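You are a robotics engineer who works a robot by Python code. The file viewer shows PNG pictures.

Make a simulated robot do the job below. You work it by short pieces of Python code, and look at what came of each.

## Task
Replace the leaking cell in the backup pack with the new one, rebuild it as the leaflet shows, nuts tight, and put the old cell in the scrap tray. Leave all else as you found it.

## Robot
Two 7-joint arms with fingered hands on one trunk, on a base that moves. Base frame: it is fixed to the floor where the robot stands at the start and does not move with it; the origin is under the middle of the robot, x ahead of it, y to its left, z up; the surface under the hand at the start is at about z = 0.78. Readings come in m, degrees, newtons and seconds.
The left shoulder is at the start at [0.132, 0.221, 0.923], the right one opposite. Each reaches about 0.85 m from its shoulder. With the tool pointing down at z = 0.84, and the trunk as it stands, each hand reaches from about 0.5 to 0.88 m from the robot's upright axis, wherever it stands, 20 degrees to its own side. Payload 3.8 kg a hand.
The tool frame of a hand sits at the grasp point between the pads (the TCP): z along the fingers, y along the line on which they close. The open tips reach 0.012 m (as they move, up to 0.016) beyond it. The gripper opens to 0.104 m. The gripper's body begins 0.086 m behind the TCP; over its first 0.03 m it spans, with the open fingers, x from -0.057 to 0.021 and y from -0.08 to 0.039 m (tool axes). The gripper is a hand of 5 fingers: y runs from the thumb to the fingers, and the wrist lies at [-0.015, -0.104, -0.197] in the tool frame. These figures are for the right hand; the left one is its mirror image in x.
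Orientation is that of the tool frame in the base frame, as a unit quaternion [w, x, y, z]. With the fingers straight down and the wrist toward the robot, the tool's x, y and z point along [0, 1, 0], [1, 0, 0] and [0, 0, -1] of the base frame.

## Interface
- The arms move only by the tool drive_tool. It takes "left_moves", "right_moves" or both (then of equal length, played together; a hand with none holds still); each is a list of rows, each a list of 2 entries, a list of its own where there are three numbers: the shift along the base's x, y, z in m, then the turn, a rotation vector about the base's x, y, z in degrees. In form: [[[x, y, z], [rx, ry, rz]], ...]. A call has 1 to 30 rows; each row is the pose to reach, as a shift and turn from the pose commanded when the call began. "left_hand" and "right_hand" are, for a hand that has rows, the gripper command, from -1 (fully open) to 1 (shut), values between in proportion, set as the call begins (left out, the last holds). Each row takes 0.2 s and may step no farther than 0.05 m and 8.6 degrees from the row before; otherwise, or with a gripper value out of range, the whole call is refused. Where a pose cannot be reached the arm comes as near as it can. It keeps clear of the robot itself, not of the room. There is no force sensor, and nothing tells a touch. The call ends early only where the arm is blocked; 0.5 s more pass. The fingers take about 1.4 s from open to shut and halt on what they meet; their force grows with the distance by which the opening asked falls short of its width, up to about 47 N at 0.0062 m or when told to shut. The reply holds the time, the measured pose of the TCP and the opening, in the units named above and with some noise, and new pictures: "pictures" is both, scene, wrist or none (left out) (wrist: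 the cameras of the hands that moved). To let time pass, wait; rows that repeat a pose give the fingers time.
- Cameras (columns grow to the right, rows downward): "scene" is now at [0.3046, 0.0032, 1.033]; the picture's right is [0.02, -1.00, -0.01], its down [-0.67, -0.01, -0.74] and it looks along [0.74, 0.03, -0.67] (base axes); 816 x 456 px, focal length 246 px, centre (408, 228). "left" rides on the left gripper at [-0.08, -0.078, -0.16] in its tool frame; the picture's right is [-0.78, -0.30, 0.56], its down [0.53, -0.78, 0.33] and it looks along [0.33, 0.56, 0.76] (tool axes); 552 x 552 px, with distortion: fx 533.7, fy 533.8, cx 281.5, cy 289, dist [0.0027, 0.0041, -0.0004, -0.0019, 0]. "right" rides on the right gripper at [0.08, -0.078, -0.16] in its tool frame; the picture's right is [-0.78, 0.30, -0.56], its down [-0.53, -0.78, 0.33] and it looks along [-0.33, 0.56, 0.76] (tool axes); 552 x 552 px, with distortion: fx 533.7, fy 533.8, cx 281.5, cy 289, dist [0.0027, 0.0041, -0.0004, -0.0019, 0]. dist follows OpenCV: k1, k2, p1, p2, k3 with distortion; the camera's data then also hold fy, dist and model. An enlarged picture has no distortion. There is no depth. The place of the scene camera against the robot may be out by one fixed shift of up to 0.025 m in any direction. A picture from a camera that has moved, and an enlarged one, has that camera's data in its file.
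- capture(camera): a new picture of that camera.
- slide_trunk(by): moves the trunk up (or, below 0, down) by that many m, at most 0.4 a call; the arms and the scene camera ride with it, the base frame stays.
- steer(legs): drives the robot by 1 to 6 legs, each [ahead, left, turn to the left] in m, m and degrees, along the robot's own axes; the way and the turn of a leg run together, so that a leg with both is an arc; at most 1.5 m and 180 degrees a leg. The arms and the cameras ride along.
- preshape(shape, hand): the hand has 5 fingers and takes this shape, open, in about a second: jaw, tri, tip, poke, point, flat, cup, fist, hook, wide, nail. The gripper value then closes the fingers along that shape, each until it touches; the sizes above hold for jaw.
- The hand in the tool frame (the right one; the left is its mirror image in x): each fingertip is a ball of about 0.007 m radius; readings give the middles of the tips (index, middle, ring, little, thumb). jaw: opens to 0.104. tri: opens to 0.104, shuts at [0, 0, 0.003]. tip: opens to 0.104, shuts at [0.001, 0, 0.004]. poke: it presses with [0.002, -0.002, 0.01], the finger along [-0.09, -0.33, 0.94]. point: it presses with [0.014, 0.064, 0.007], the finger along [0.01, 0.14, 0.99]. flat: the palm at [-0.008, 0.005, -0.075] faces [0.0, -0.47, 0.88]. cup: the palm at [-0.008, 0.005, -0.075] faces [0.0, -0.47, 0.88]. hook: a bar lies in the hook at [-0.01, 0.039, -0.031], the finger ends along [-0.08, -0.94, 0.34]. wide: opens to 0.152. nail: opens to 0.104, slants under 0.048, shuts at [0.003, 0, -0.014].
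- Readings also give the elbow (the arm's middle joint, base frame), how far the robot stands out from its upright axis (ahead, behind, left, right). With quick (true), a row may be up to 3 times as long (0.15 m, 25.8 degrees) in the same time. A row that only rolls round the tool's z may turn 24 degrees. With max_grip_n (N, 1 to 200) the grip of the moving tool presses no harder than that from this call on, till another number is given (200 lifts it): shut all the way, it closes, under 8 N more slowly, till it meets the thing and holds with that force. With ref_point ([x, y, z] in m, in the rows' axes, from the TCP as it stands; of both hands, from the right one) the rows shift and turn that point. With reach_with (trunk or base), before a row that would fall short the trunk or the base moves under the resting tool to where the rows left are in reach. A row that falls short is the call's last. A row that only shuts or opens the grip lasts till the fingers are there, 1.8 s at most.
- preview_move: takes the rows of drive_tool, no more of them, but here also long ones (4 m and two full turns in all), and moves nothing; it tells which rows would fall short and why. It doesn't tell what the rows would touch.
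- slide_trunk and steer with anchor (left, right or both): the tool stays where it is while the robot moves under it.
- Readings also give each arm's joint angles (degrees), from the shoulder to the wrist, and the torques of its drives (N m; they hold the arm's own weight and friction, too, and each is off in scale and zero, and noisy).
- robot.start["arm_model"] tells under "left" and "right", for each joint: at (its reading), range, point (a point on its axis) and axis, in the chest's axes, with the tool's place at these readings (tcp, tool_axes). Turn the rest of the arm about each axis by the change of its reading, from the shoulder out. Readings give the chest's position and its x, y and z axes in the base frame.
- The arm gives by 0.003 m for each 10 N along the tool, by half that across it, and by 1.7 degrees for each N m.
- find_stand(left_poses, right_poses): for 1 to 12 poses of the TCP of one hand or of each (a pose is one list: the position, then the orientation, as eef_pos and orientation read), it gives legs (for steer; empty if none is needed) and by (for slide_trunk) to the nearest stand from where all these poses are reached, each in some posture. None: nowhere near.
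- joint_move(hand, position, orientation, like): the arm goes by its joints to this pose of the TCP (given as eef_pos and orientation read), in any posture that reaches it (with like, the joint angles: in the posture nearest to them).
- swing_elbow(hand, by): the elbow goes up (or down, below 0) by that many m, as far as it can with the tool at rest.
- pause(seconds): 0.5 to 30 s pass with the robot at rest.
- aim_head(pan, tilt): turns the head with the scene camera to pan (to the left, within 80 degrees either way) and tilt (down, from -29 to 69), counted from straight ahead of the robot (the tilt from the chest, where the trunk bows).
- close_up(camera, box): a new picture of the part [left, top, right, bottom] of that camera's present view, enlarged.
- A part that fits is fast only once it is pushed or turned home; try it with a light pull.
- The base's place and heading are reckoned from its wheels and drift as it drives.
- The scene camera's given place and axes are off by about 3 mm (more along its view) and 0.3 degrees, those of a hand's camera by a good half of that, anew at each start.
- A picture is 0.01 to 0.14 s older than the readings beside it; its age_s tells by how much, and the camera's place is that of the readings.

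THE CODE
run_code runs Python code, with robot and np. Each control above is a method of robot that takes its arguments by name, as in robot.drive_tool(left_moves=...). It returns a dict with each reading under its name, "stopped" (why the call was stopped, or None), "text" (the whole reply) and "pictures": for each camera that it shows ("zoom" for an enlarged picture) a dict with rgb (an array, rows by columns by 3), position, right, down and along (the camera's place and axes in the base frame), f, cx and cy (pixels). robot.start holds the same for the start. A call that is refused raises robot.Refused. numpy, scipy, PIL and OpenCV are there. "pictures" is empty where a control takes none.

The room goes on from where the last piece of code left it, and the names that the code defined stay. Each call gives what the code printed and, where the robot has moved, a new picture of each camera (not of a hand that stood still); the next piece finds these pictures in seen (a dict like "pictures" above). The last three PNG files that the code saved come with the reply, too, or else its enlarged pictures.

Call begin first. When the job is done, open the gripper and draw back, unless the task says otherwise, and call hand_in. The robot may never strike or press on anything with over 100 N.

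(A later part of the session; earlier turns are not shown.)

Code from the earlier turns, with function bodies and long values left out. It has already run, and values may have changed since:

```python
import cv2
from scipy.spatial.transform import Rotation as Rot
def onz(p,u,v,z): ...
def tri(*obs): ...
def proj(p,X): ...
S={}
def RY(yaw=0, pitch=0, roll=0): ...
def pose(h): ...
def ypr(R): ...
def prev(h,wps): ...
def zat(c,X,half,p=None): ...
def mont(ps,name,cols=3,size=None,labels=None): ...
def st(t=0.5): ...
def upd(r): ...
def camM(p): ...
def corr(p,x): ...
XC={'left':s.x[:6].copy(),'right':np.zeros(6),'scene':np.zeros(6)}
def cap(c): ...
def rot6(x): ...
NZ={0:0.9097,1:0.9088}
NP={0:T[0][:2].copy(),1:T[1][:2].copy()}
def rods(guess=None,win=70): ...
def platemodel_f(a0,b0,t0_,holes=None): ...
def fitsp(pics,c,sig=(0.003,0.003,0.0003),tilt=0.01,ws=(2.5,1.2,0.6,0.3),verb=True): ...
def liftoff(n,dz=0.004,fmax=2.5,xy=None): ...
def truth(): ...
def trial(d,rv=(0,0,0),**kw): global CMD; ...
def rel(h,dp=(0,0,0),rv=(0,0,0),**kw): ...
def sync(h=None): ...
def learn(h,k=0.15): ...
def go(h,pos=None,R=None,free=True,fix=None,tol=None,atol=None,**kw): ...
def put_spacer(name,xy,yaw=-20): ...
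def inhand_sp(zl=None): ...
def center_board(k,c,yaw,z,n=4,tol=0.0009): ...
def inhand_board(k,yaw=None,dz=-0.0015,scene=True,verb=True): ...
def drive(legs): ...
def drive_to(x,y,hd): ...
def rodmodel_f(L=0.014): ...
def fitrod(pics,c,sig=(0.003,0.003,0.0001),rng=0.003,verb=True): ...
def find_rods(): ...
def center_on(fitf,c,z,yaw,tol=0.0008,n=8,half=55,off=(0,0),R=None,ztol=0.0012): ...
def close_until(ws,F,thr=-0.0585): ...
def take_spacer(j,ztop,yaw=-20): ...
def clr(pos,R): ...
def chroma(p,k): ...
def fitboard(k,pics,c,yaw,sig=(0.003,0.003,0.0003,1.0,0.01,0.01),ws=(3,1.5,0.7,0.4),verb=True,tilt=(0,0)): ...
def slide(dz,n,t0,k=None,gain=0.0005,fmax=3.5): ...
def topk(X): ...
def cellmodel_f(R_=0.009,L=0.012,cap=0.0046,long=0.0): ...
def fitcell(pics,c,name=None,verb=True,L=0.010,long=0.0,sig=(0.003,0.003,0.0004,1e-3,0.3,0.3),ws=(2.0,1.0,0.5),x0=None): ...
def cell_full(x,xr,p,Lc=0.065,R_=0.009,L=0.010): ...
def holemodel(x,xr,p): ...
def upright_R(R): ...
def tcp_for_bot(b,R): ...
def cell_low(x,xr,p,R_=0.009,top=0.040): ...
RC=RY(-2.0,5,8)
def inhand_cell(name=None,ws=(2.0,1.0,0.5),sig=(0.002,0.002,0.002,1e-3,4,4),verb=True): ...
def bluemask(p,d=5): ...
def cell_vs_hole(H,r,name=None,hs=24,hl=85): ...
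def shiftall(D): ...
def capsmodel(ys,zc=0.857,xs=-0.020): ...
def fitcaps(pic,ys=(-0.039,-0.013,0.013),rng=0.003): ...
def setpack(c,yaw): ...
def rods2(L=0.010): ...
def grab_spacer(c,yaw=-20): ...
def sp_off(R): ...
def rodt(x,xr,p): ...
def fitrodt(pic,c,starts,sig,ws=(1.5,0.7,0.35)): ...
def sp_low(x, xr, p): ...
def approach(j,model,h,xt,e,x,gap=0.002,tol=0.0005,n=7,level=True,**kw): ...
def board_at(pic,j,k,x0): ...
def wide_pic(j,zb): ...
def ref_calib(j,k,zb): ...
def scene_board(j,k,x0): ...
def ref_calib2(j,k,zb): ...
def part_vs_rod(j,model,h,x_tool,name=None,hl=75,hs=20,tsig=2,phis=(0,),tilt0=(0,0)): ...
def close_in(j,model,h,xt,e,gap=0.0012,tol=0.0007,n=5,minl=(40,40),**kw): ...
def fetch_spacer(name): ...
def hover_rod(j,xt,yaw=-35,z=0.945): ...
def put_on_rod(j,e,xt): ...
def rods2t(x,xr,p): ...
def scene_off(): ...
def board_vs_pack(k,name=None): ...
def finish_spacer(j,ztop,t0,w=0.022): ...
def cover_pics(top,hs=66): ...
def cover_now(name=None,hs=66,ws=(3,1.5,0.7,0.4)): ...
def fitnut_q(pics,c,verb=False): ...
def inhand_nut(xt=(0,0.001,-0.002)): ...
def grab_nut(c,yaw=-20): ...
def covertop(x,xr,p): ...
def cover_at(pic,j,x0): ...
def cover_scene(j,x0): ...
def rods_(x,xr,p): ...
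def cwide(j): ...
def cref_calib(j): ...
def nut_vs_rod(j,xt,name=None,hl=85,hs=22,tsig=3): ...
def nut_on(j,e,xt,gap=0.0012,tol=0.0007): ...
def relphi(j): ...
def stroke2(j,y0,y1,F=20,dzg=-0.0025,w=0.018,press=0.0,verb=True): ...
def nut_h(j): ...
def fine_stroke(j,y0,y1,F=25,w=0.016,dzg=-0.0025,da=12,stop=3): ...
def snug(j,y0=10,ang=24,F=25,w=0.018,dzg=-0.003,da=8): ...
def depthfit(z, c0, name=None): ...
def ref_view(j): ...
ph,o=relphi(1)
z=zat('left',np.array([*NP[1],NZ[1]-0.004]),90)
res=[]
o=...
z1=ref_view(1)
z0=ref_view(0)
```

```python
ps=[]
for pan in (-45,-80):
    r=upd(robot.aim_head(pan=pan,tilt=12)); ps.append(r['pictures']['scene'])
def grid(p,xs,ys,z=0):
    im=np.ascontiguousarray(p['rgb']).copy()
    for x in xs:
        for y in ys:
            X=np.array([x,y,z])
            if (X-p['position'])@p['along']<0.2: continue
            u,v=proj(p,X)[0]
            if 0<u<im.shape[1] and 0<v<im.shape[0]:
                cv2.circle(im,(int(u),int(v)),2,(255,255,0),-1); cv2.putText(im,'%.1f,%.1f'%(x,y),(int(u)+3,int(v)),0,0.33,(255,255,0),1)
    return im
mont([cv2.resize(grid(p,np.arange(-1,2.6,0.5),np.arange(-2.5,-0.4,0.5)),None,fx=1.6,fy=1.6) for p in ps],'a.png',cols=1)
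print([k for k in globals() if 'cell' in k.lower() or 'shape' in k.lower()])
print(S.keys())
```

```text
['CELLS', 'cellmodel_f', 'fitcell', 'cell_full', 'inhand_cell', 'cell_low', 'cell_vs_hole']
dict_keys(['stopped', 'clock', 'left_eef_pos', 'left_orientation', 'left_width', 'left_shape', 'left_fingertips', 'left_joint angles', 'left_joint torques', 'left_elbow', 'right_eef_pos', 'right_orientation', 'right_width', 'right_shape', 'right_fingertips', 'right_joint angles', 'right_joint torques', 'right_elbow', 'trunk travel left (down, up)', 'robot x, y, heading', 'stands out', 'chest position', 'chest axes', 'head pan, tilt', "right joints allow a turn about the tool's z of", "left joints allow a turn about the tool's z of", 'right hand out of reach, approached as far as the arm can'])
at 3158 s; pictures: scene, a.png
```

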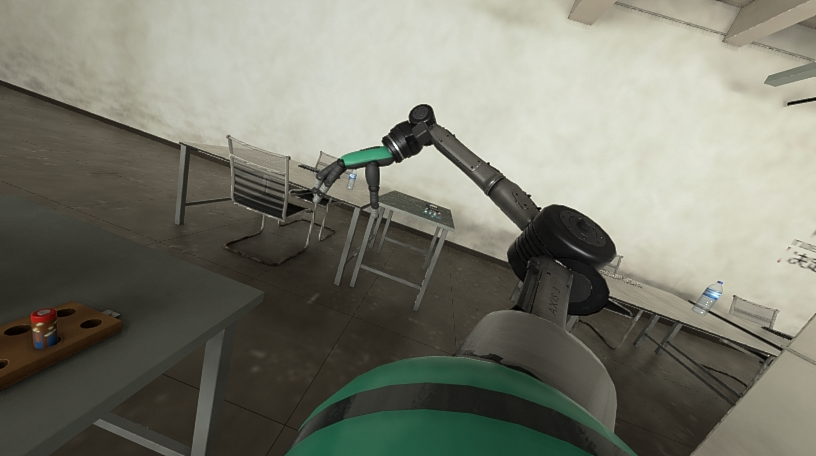

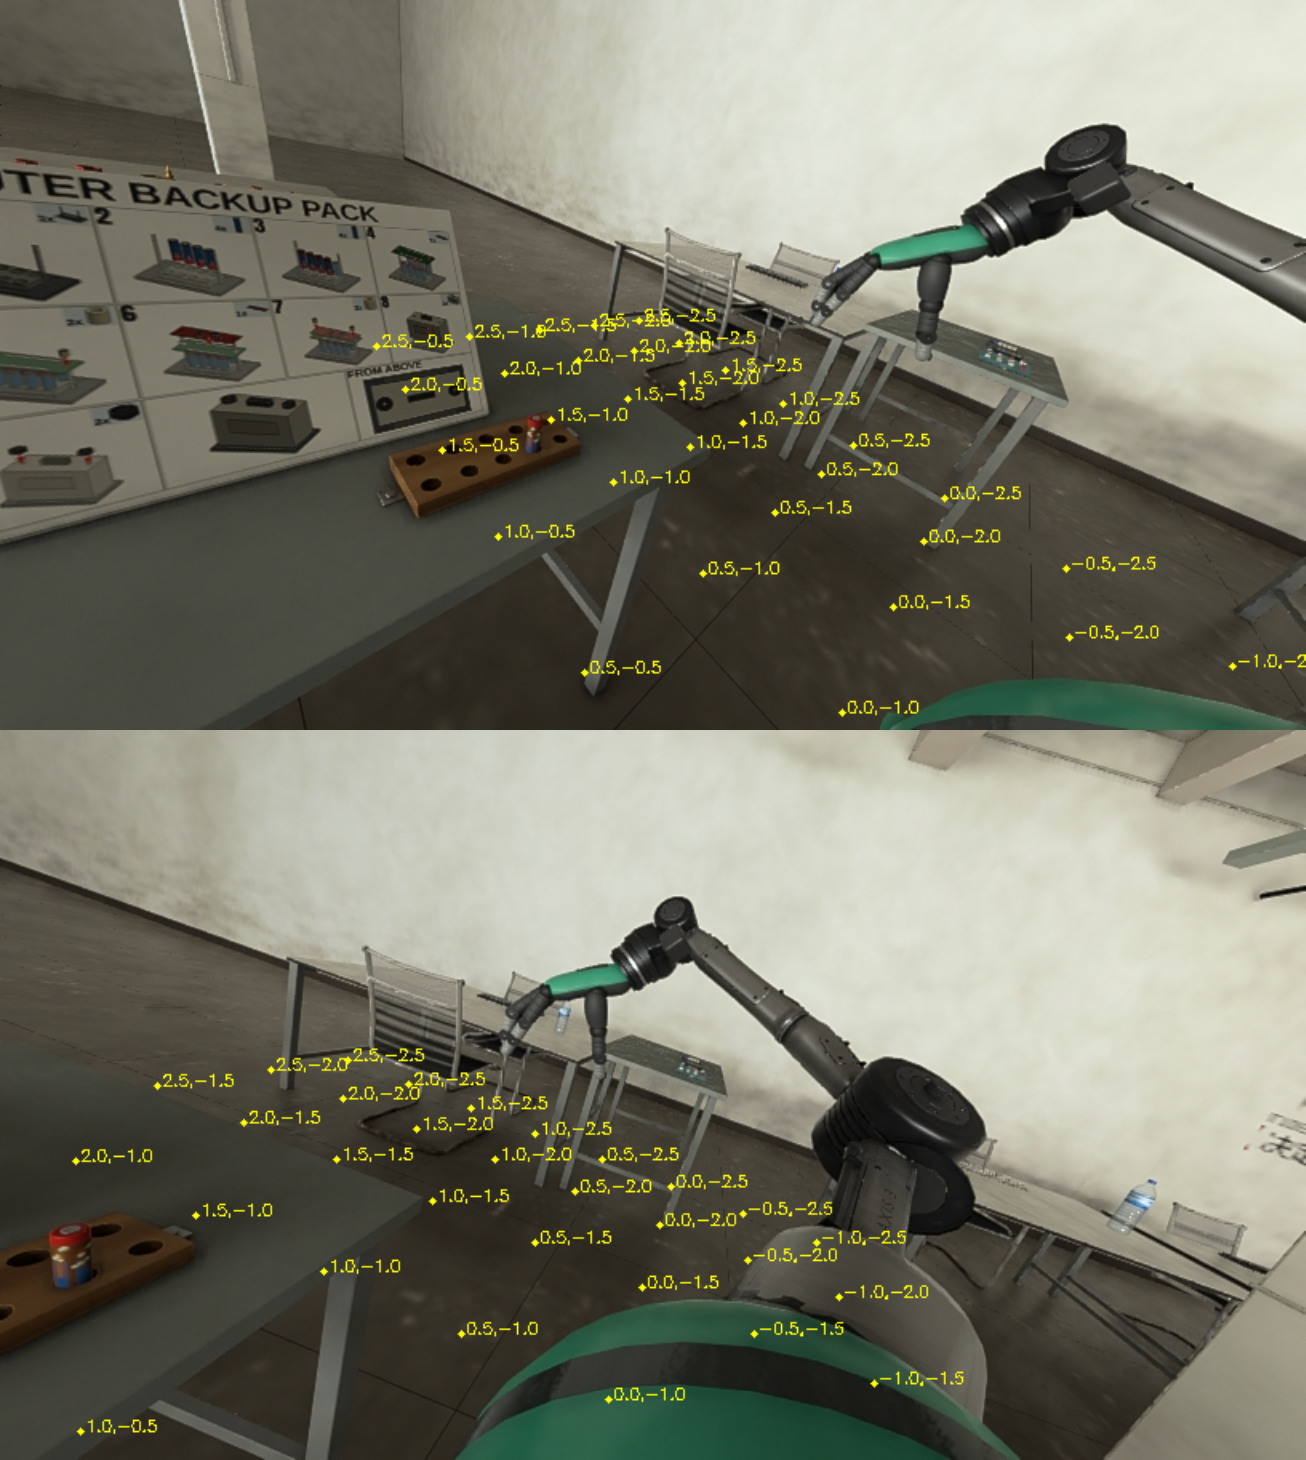

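```python
upd(robot.aim_head(pan=0,tilt=20))
go('left',[0.50,0.36,1.02],RY(0),step=0.02)
print(S['stands out'],S['left_elbow'],S['right_elbow'])
drive_to(-0.12,-1.10,0)
print(S['stopped'])
drive_to(-0.12,-1.10,90)
print(S['stopped'],S['left_eef_pos'],S['right_eef_pos'])
r=upd(robot.aim_head(pan=-50,tilt=20))
```

```text
[0.643, 0.39, 0.548, 0.707] [0.1404, 0.527, 1.065] [-0.079, -0.4266, 1.1251]
base [-0.1222 -1.0863 -0.1   ]
None
base [-0.1165 -1.0959 94.1   ]
None [-0.4751, -0.5413, 1.0211] [0.4555, -0.7052, 1.05]
at 3176 s; pictures: scene, right, left
```

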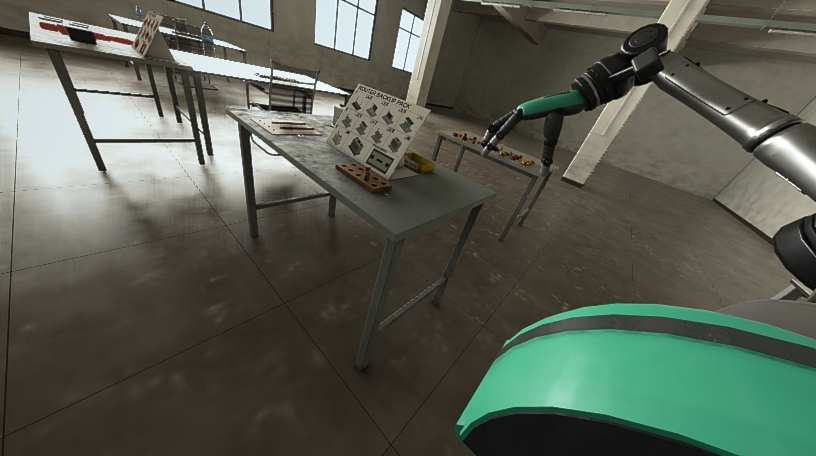

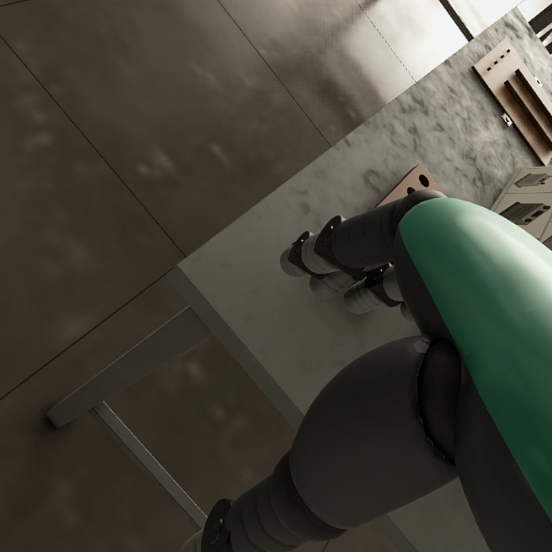

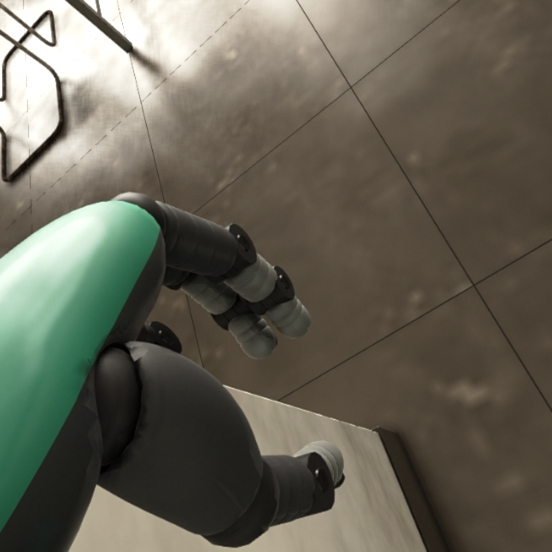

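```python
p=seen['left']
for uv in [(398,432),(378,430),(450,551),(420,551)]:
    print(uv,onz(p,*uv,0.0))
print(S['left_elbow'],S['left_eef_pos'],S['stands out'])
r=upd(robot.aim_head(pan=70,tilt=15)); q=r['pictures']['scene']
mont([cv2.resize(grid(q,np.arange(-2,1,0.5),np.arange(-2.5,1,0.5)),None,fx=1.6,fy=1.6)],'a.png',cols=1)
```

```text
(398, 432) [-0.7929 -0.2925 -0.    ]
(378, 430) [-0.8375 -0.2706  0.    ]
(450, 551) [-0.7736 -0.5493  0.    ]
(420, 551) [-0.8345 -0.5333  0.    ]
[-0.6111, -0.9108, 1.0644] [-0.476, -0.5403, 1.0197] [0.643, 0.358, 0.548, 0.707]
at 3178 s; pictures: scene, a.png
```

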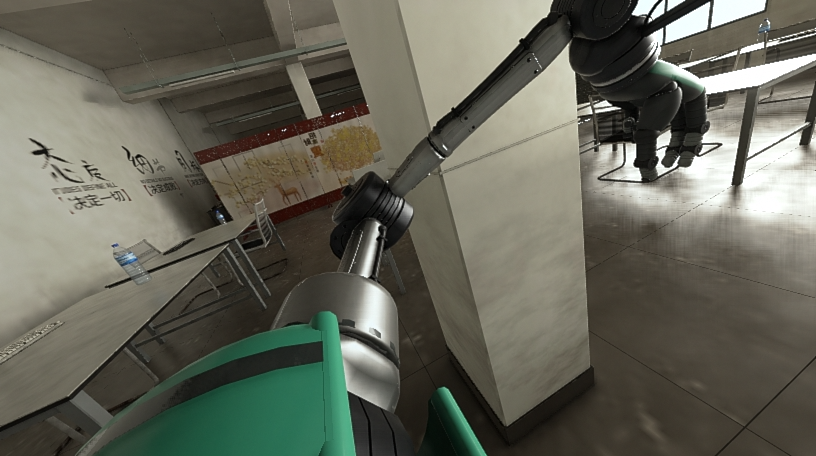

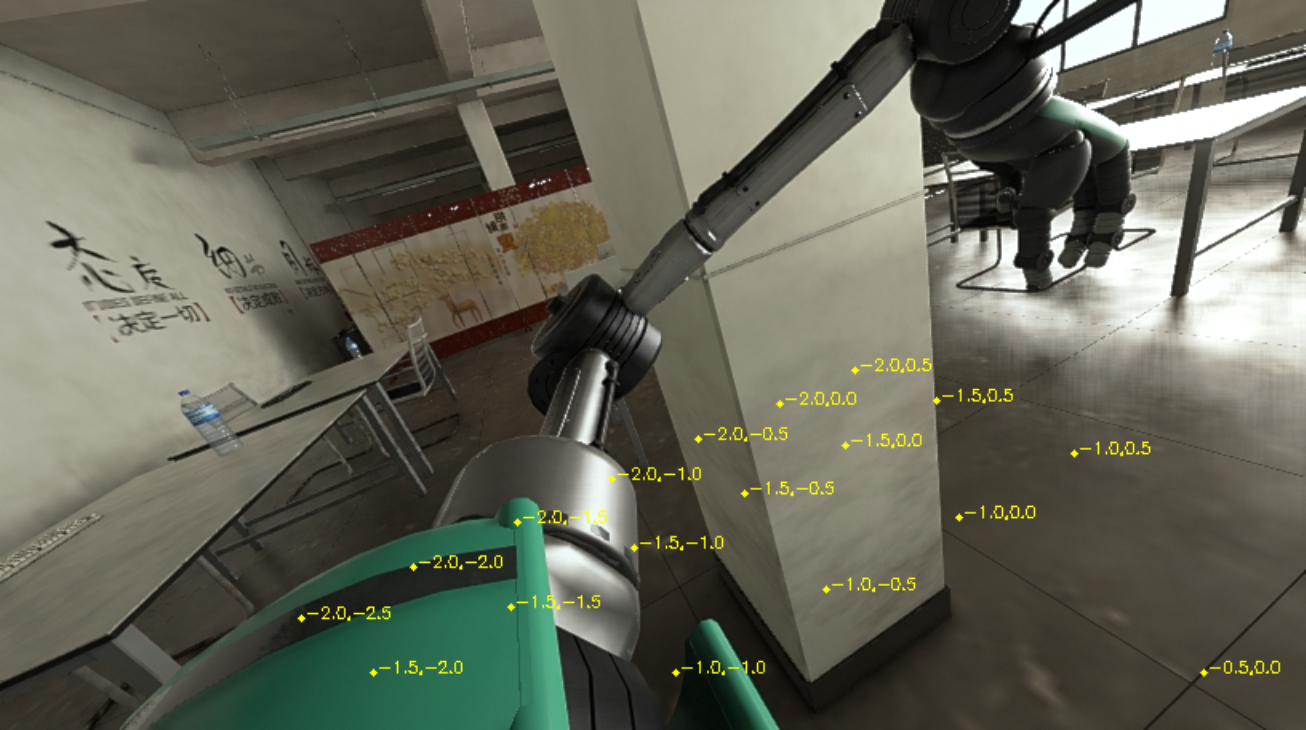

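```python
upd(robot.aim_head(pan=0,tilt=20))
drive_to(0.5,-1.10,90); print(S['stopped'])
drive_to(1.05,-1.10,90); print(S['stopped'],S['left_eef_pos'],S['right_eef_pos'])
r=upd(robot.aim_head(pan=10,tilt=10)); q=r['pictures']['scene']
z=zat('scene',np.array([0.88,-0.19,0.80]),70); mont([z],'a.png')
```

```text
base [ 0.5055 -1.1193 90.4   ]
None
base [ 1.0533 -1.1021 90.1   ]
None [0.7346, -0.5232, 1.0197] [1.6515, -0.7529, 1.0492]
at 3190 s; pictures: scene, right, left, a.png
```

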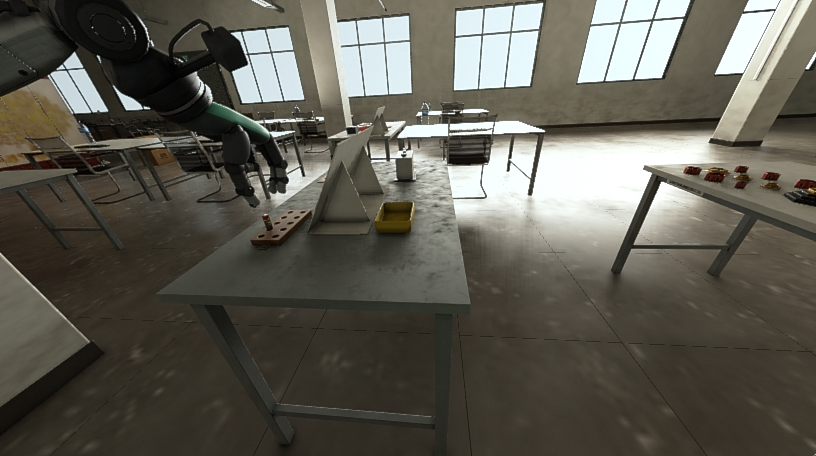

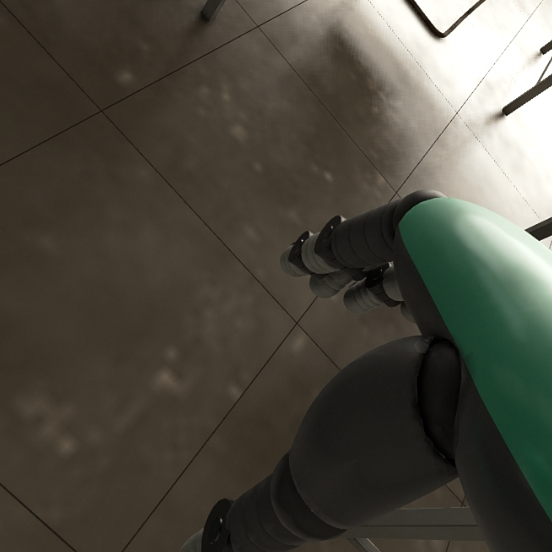

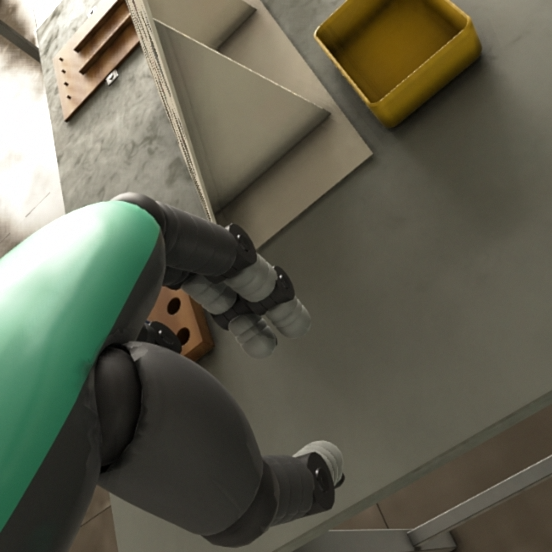

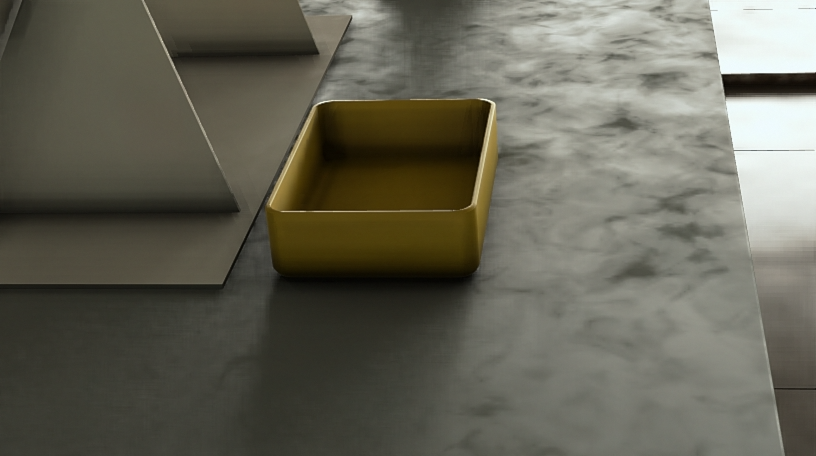

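```python
zs=z
for uv in [(272,272),(480,272),(268,208),(475,208),(318,102),(497,100)]:
    print(uv,onz(zs,*uv,0.78),onz(zs,*uv,0.815))
print(pose('left')[0],ypr(pose('left')[1]),seen['left']['position'])
za=zat('left',np.array([0.87,-0.19,0.80]),110)
go('left',[0.66,-0.50,1.00],RY(65),step=0.02)
zb=zat('left',np.array([0.87,-0.19,0.80]),110)
mont([za,zb],'a.png',cols=2)
```

```text
(272, 272) [ 0.8067 -0.2084  0.78  ] [ 0.8288 -0.2693  0.815 ]
(480, 272) [ 0.9183 -0.2002  0.78  ] [ 0.9298 -0.2619  0.815 ]
(268, 208) [ 0.7823 -0.1337  0.78  ] [ 0.8067 -0.2017  0.815 ]
(475, 208) [ 0.9036 -0.126   0.78  ] [ 0.9165 -0.1948  0.815 ]
(318, 102) [0.7704 0.0262 0.78  ] [ 0.796 -0.057  0.815]
(497, 100) [0.8925 0.0346 0.78  ] [ 0.9065 -0.0494  0.815 ]
[ 0.7348 -0.5233  1.0198] [90.8014  0.3454  0.2268] [ 0.8143 -0.6007  1.1792]
at 3192 s; pictures: scene, left, a.png
```

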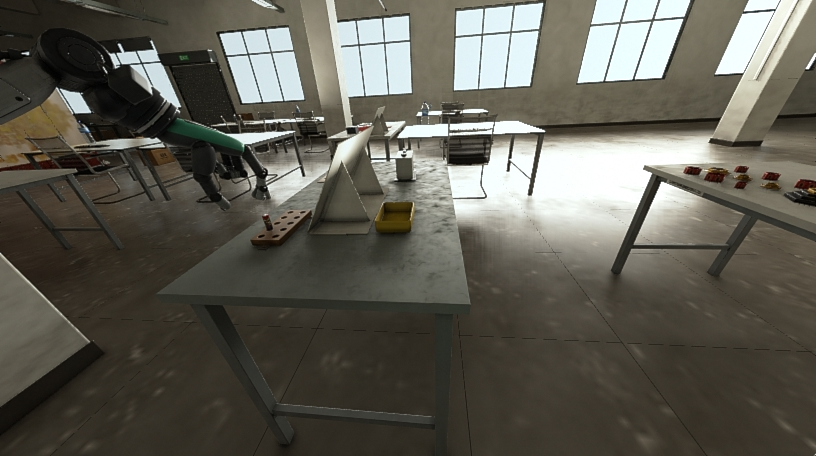

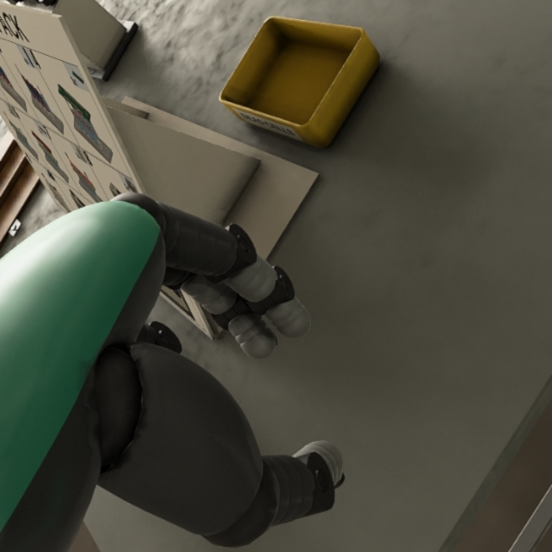

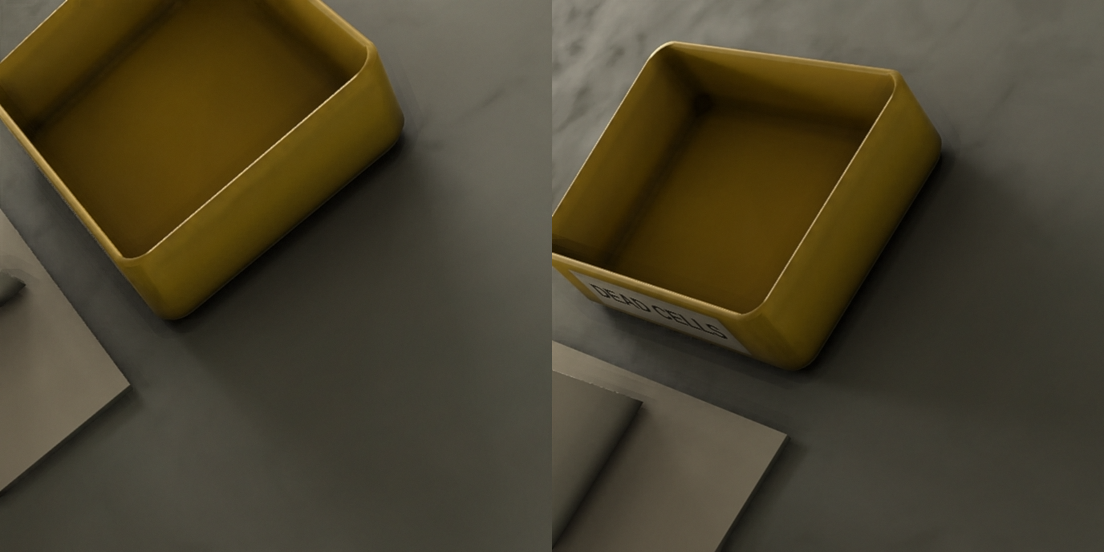

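```python
import linecache
ks=[k for k in linecache.cache if not k.endswith('.py')]
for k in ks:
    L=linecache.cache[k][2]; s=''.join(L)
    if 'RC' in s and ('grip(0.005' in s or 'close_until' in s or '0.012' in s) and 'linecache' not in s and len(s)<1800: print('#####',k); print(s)
b=np.array(S['robot x, y, heading'])
def relbase(bx,by,bh,P,R):
    # pose P,R seen from a base at (bx,by,bh), put at the present base
    Rz=Rot.from_euler('z',b[2]-bh,degrees=True); return np.r_[b[:2],0]+Rz.apply(np.array(P)-[bx,by,0]),Rz*R
for bx,by in ((1.12,-0.82),):
    for roll in (0,35,-35):
        R=RY(94,5,roll); print(roll,R.apply([0,0,-1]).round(2))
        P,Rr=relbase(bx,by,94,[0.86,-0.13,0.82],R)
        print(prev('left',[(P+[0,0,0.2],Rr),(P,Rr)])[:400])
```

```text
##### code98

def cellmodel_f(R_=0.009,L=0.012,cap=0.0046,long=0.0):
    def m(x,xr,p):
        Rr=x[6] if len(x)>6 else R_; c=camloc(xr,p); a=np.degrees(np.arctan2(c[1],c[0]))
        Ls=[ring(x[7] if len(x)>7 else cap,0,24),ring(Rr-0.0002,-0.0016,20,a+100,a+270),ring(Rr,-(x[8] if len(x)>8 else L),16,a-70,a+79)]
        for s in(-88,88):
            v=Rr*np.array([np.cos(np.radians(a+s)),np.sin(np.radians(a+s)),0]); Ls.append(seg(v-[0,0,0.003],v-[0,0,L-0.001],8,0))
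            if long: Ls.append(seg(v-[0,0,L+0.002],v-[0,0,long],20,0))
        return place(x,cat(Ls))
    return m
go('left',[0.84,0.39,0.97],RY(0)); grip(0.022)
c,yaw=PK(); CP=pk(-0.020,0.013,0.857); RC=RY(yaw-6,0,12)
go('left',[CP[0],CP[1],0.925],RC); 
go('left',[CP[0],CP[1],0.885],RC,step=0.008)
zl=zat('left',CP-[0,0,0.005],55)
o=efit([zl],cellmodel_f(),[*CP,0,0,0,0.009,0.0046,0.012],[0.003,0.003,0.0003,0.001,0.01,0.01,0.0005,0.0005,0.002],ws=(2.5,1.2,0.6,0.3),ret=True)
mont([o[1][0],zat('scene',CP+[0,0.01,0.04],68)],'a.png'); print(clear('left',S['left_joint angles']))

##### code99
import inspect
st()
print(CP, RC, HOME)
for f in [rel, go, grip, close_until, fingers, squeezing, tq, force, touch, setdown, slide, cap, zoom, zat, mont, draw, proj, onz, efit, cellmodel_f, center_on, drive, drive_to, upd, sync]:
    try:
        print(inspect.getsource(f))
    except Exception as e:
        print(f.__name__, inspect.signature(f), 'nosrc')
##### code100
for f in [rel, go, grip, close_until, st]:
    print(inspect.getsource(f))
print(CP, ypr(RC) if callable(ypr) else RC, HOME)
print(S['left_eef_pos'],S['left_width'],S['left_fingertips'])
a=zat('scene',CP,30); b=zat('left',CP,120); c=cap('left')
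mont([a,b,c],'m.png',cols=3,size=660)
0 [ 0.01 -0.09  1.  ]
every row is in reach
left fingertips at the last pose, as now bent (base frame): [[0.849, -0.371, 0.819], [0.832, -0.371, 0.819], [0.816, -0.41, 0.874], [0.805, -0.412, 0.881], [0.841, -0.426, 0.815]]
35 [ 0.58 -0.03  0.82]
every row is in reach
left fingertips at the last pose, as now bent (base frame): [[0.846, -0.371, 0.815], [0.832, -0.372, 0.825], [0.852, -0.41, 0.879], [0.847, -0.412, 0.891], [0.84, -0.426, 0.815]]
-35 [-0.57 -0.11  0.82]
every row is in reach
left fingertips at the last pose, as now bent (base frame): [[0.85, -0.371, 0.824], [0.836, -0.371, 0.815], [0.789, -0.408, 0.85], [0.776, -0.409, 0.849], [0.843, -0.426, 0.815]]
at 3192 s; pictures: scene
```

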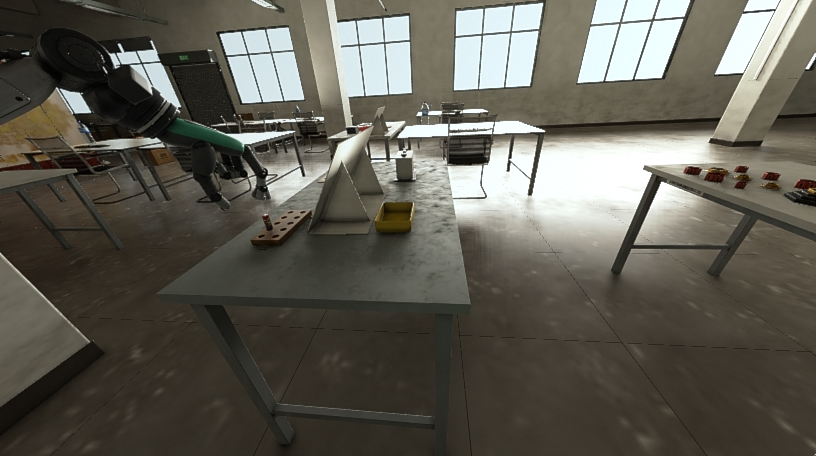

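```python
q=cap('scene')
for nm,uv in dict(c1=(158,293),c2=(470,303),c3=(449,162),leaf_bot=(309,233),foot=(369,234)).items(): print(nm,onz(q,*uv,0.78))
print('legs',onz(q,286,443,0),onz(q,441,452,0))
zc=zat('scene',onz(q,267,222,0.83),60,q)
go('left',[0.60,-0.52,1.02],RY(94),step=0.02)
pl=cap('left')
mont([zc,pl],'a.png',cols=2)
```

```text
c1 [ 0.38   -0.5291  0.78  ]
c2 [ 1.0803 -0.4782  0.78  ]
c3 [1.0108 0.6712 0.78  ]
leaf_bot [ 0.5928 -0.2333  0.78  ]
foot [ 0.79   -0.2247  0.78  ]
legs [ 0.4412 -0.5053  0.    ] [ 1.0289 -0.4432  0.    ]
at 3194 s; pictures: scene, left, a.png
```

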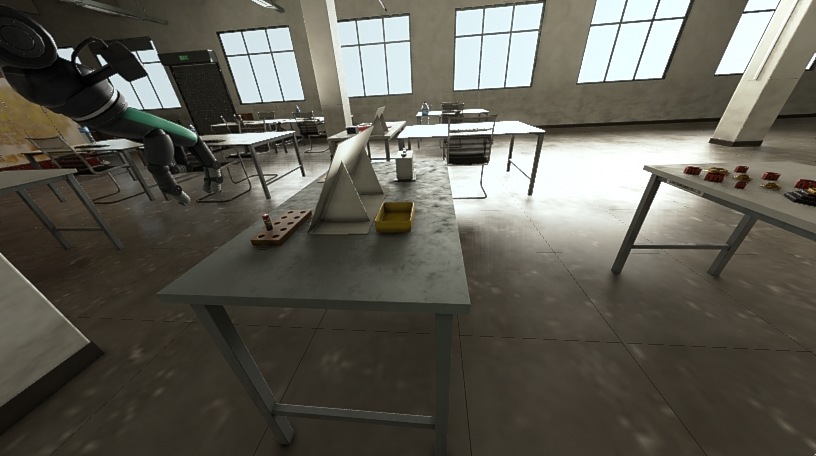

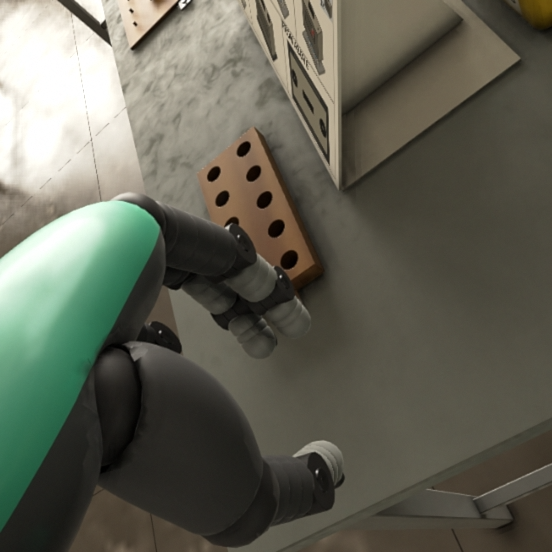

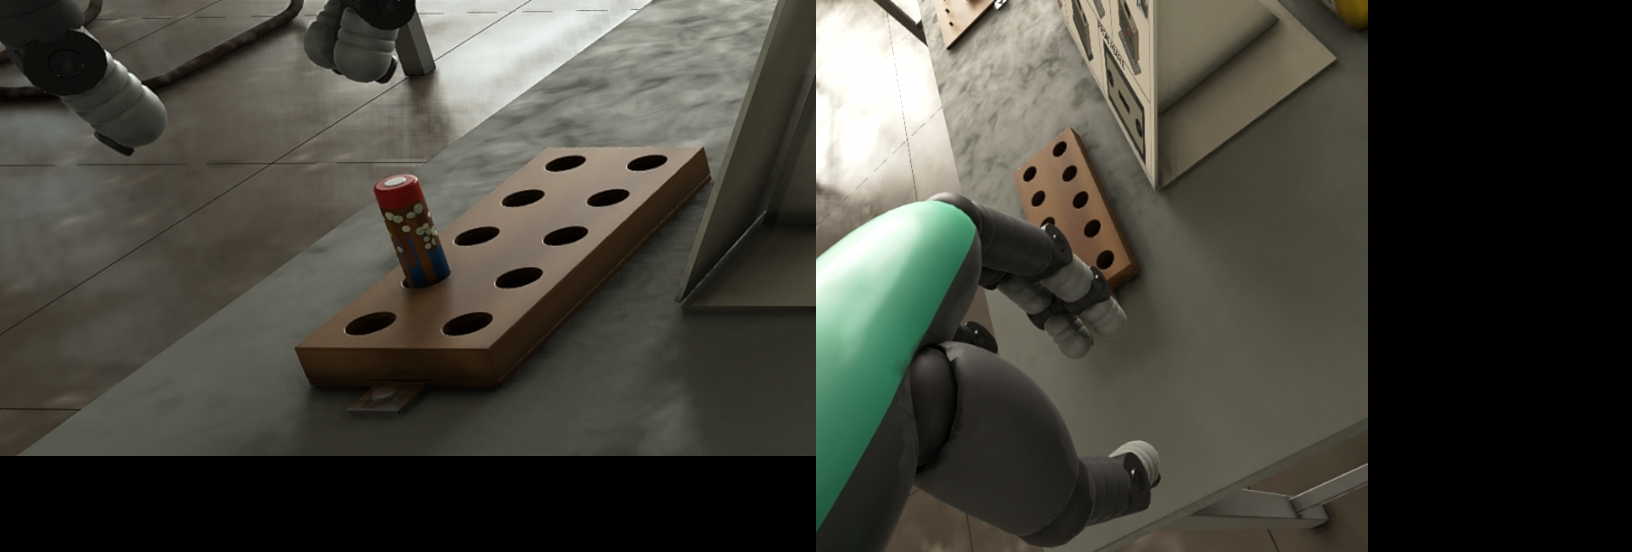

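```python
C0=onz(zc,398,182,0.852); print(C0)
hd=94; a=np.radians(hd); f=np.array([np.cos(a),np.sin(a)]); l=np.array([-np.sin(a),np.cos(a)])
B=C0[:2]-0.64*f-0.26*l; print(B)
drive_to(B[0],B[1],hd); print(S['stopped'],S['left_eef_pos'])
r=upd(robot.aim_head(pan=15,tilt=15))
zc=zat('scene',C0,50); mont([zc],'a.png')
```

```text
[ 0.4818 -0.2586  0.852 ]
[ 0.7859 -0.8789]
base [ 0.7716 -0.8957 94.9   ]
None [0.2744, -0.3513, 1.0196]
at 3198 s; pictures: scene, right, left, a.png
```

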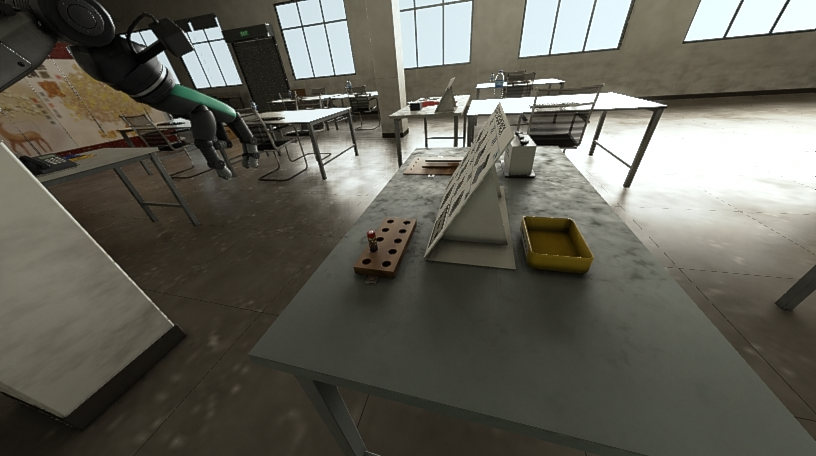

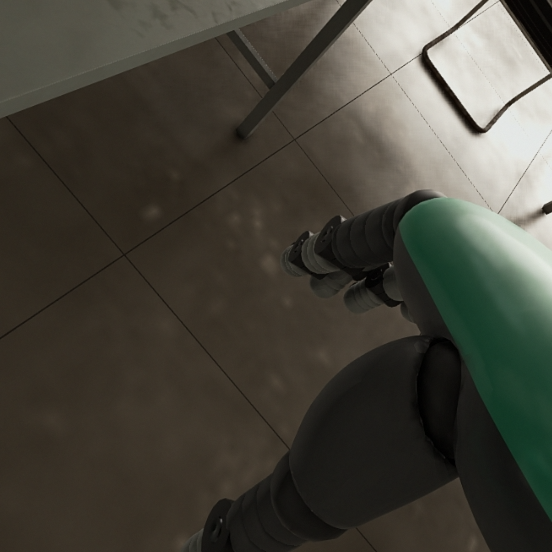

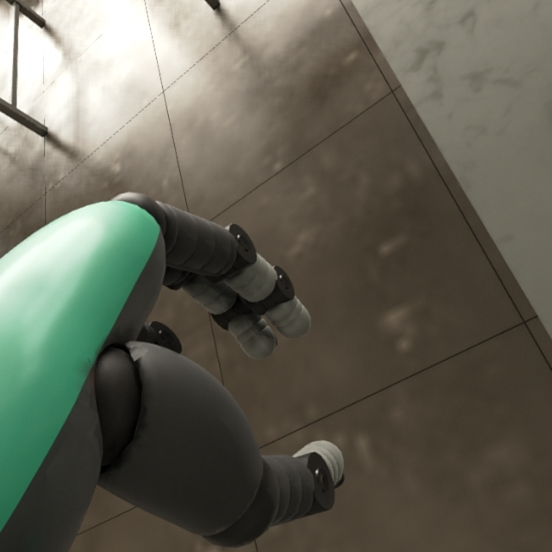

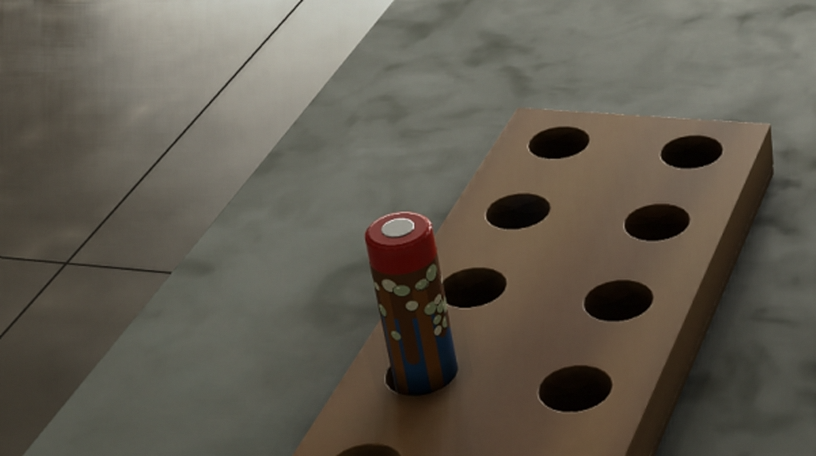

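```python
C0=onz(zc,398,227,0.852); print(C0)
RP=RY(95,3,-20)
print(prev('left',[(C0+[0,0,0.15],RP),(C0+[0,0,0.05],RP),(C0-[0,0,0.02],RP)])[:500])
go('left',C0+[0,0,0.15],RP,step=0.025)
go('left',C0+[0,0,0.05],RP,step=0.015)
zl=zat('left',C0-[0,0,0.015],110); zs=zat('scene',C0+[0,0,0.02],60)
mont([zl,zs],'a.png',cols=2); print(S['left_width'],S['left_fingertips'])
```

```text
[ 0.4804 -0.2598  0.852 ]
every row is in reach
left fingertips at the last pose, as now bent (base frame): [[0.487, -0.232, 0.832], [0.47, -0.234, 0.827], [0.439, -0.273, 0.874], [0.426, -0.275, 0.877], [0.484, -0.288, 0.828]]
0.0412 [[-0.008, 0.0272, 0.0043], [0.0085, 0.0269, 0.0026], [0.0251, -0.007, -0.0546], [0.0358, -0.0088, -0.0623], [0.0004, -0.0276, 0.0032]]
at 3204 s; pictures: scene, left, a.png
```

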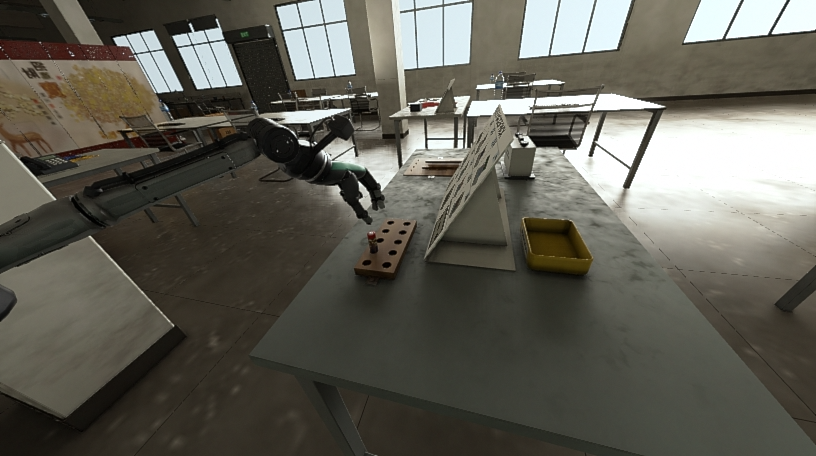

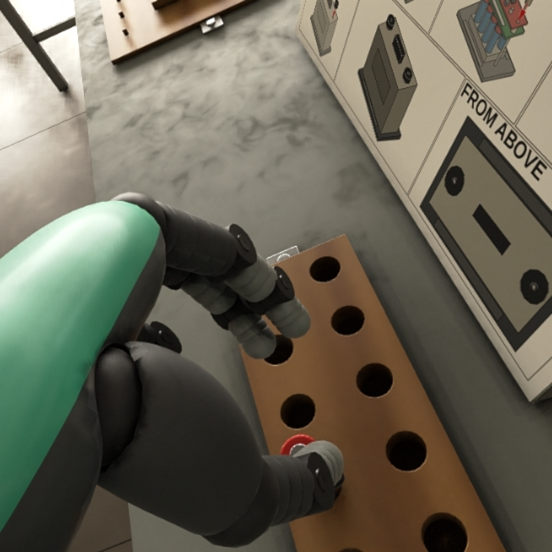

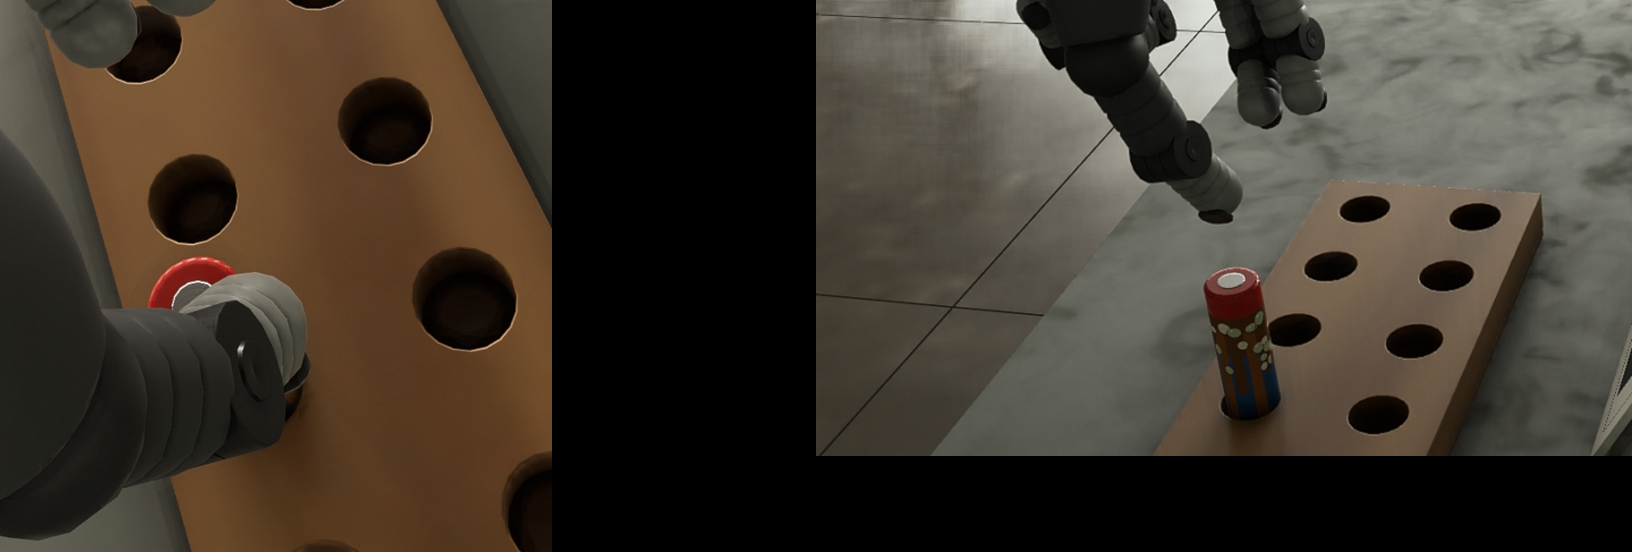

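```python
print(onz(zl,198,303,0.852), tri((zl,198,303),(zs,1231-816,281)))
C1=onz(zl,198,303,0.852)
go('left',C1+[0,0,0.022],RP,step=0.008)
zl=zat('left',C1-[0,0,0.012],90); zs=zat('scene',C1+[0,0,0.0],50)
x,ims,inl=fitcell([zl,zs],C1,L=0.010,long=0.04,sig=(0.003,0.003,0.002,1e-3,4,4))
print(x,inl,pose('left')[0]); mont(ims,'a.png',cols=2)
```

```text
[ 0.4679 -0.2649  0.852 ] (array([ 0.4726, -0.2599,  0.8485]), [6.5, 6.5])
fit [ 0.4672 -0.2639  0.8511 -0.     -0.1304  0.6804] inliers [77, 22] of [116, 116]
[ 0.4672 -0.2639  0.8511 -0.     -0.1304  0.6804] [77, 22] [ 0.4679 -0.2642  0.8741]
at 3205 s; pictures: scene, left, a.png
```

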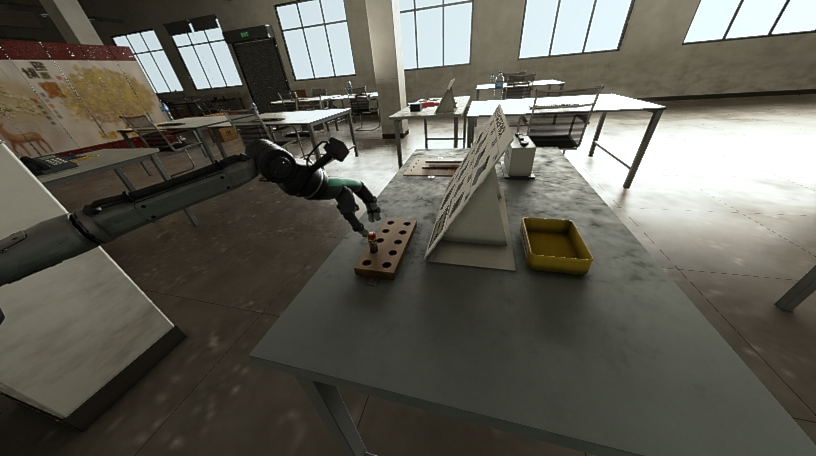

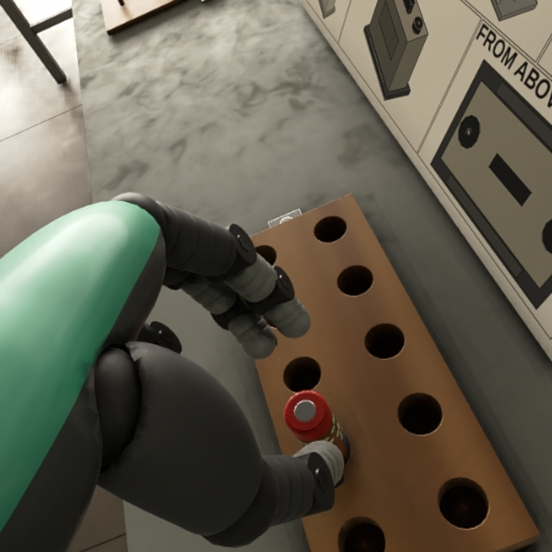

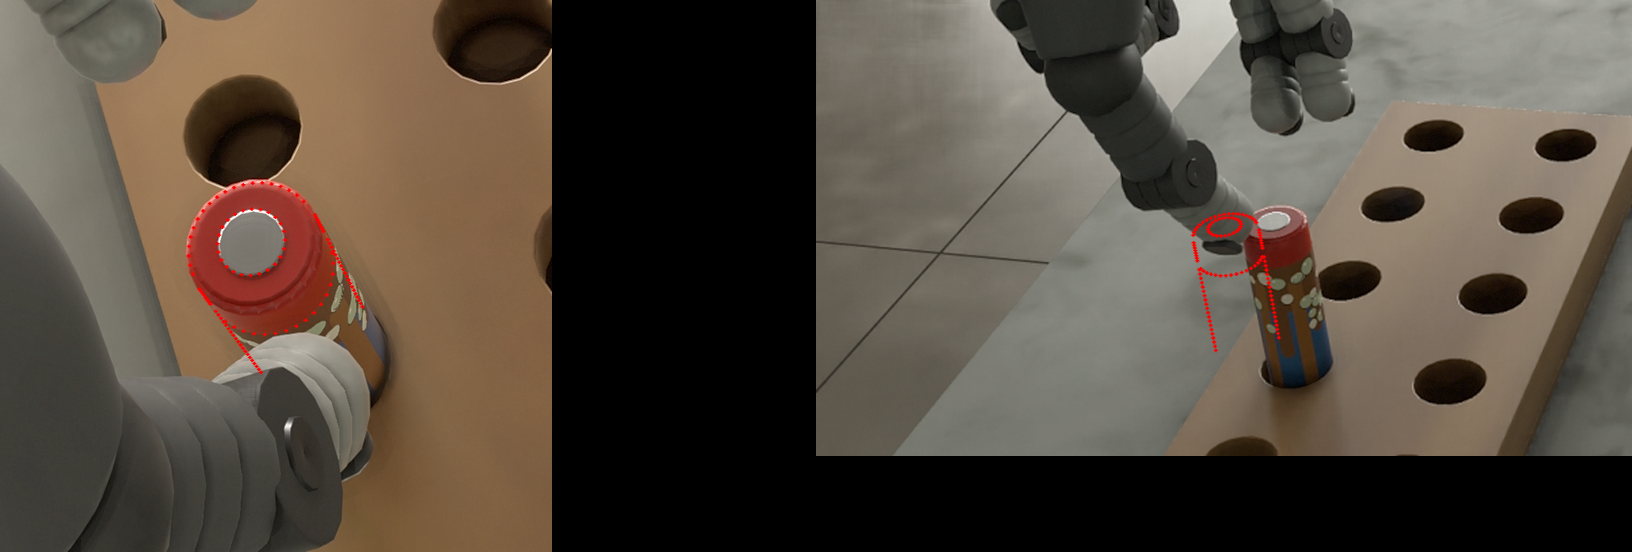

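```python
print(XC['scene'])
raw=robot.close_up(camera='scene',box=[340,215,410,254])['pictures']['zoom']
g=raw['rgb']; mont([raw],'a.png')
Ct=x[:3].copy()
M=camM(raw); print('shift now',M@XC['scene'][:3])
for yaw in (0,-30,-60,-80,-95,-110):
    q=corr(raw,XC['scene']); q['position']=np.array(raw['position'])+Rot.from_euler('z',yaw,degrees=True).apply(M@XC['scene'][:3])
    print(yaw,proj(q,Ct)[0])
print('raw',proj(raw,Ct)[0])
```

```text
[ 0.0052  0.0062 -0.007  -0.0007  0.0003 -0.0008]
shift now [ 0.0078 -0.0071 -0.0019]
0 [291.7051 219.7022]
-30 [320.2301 214.1198]
-60 [346.368  216.7999]
-80 [359.056  222.9504]
-95 [364.9293 229.4203]
-110 [367.185  237.0294]
raw [313.8948 256.1469]
at 3205 s; pictures: a.png
```

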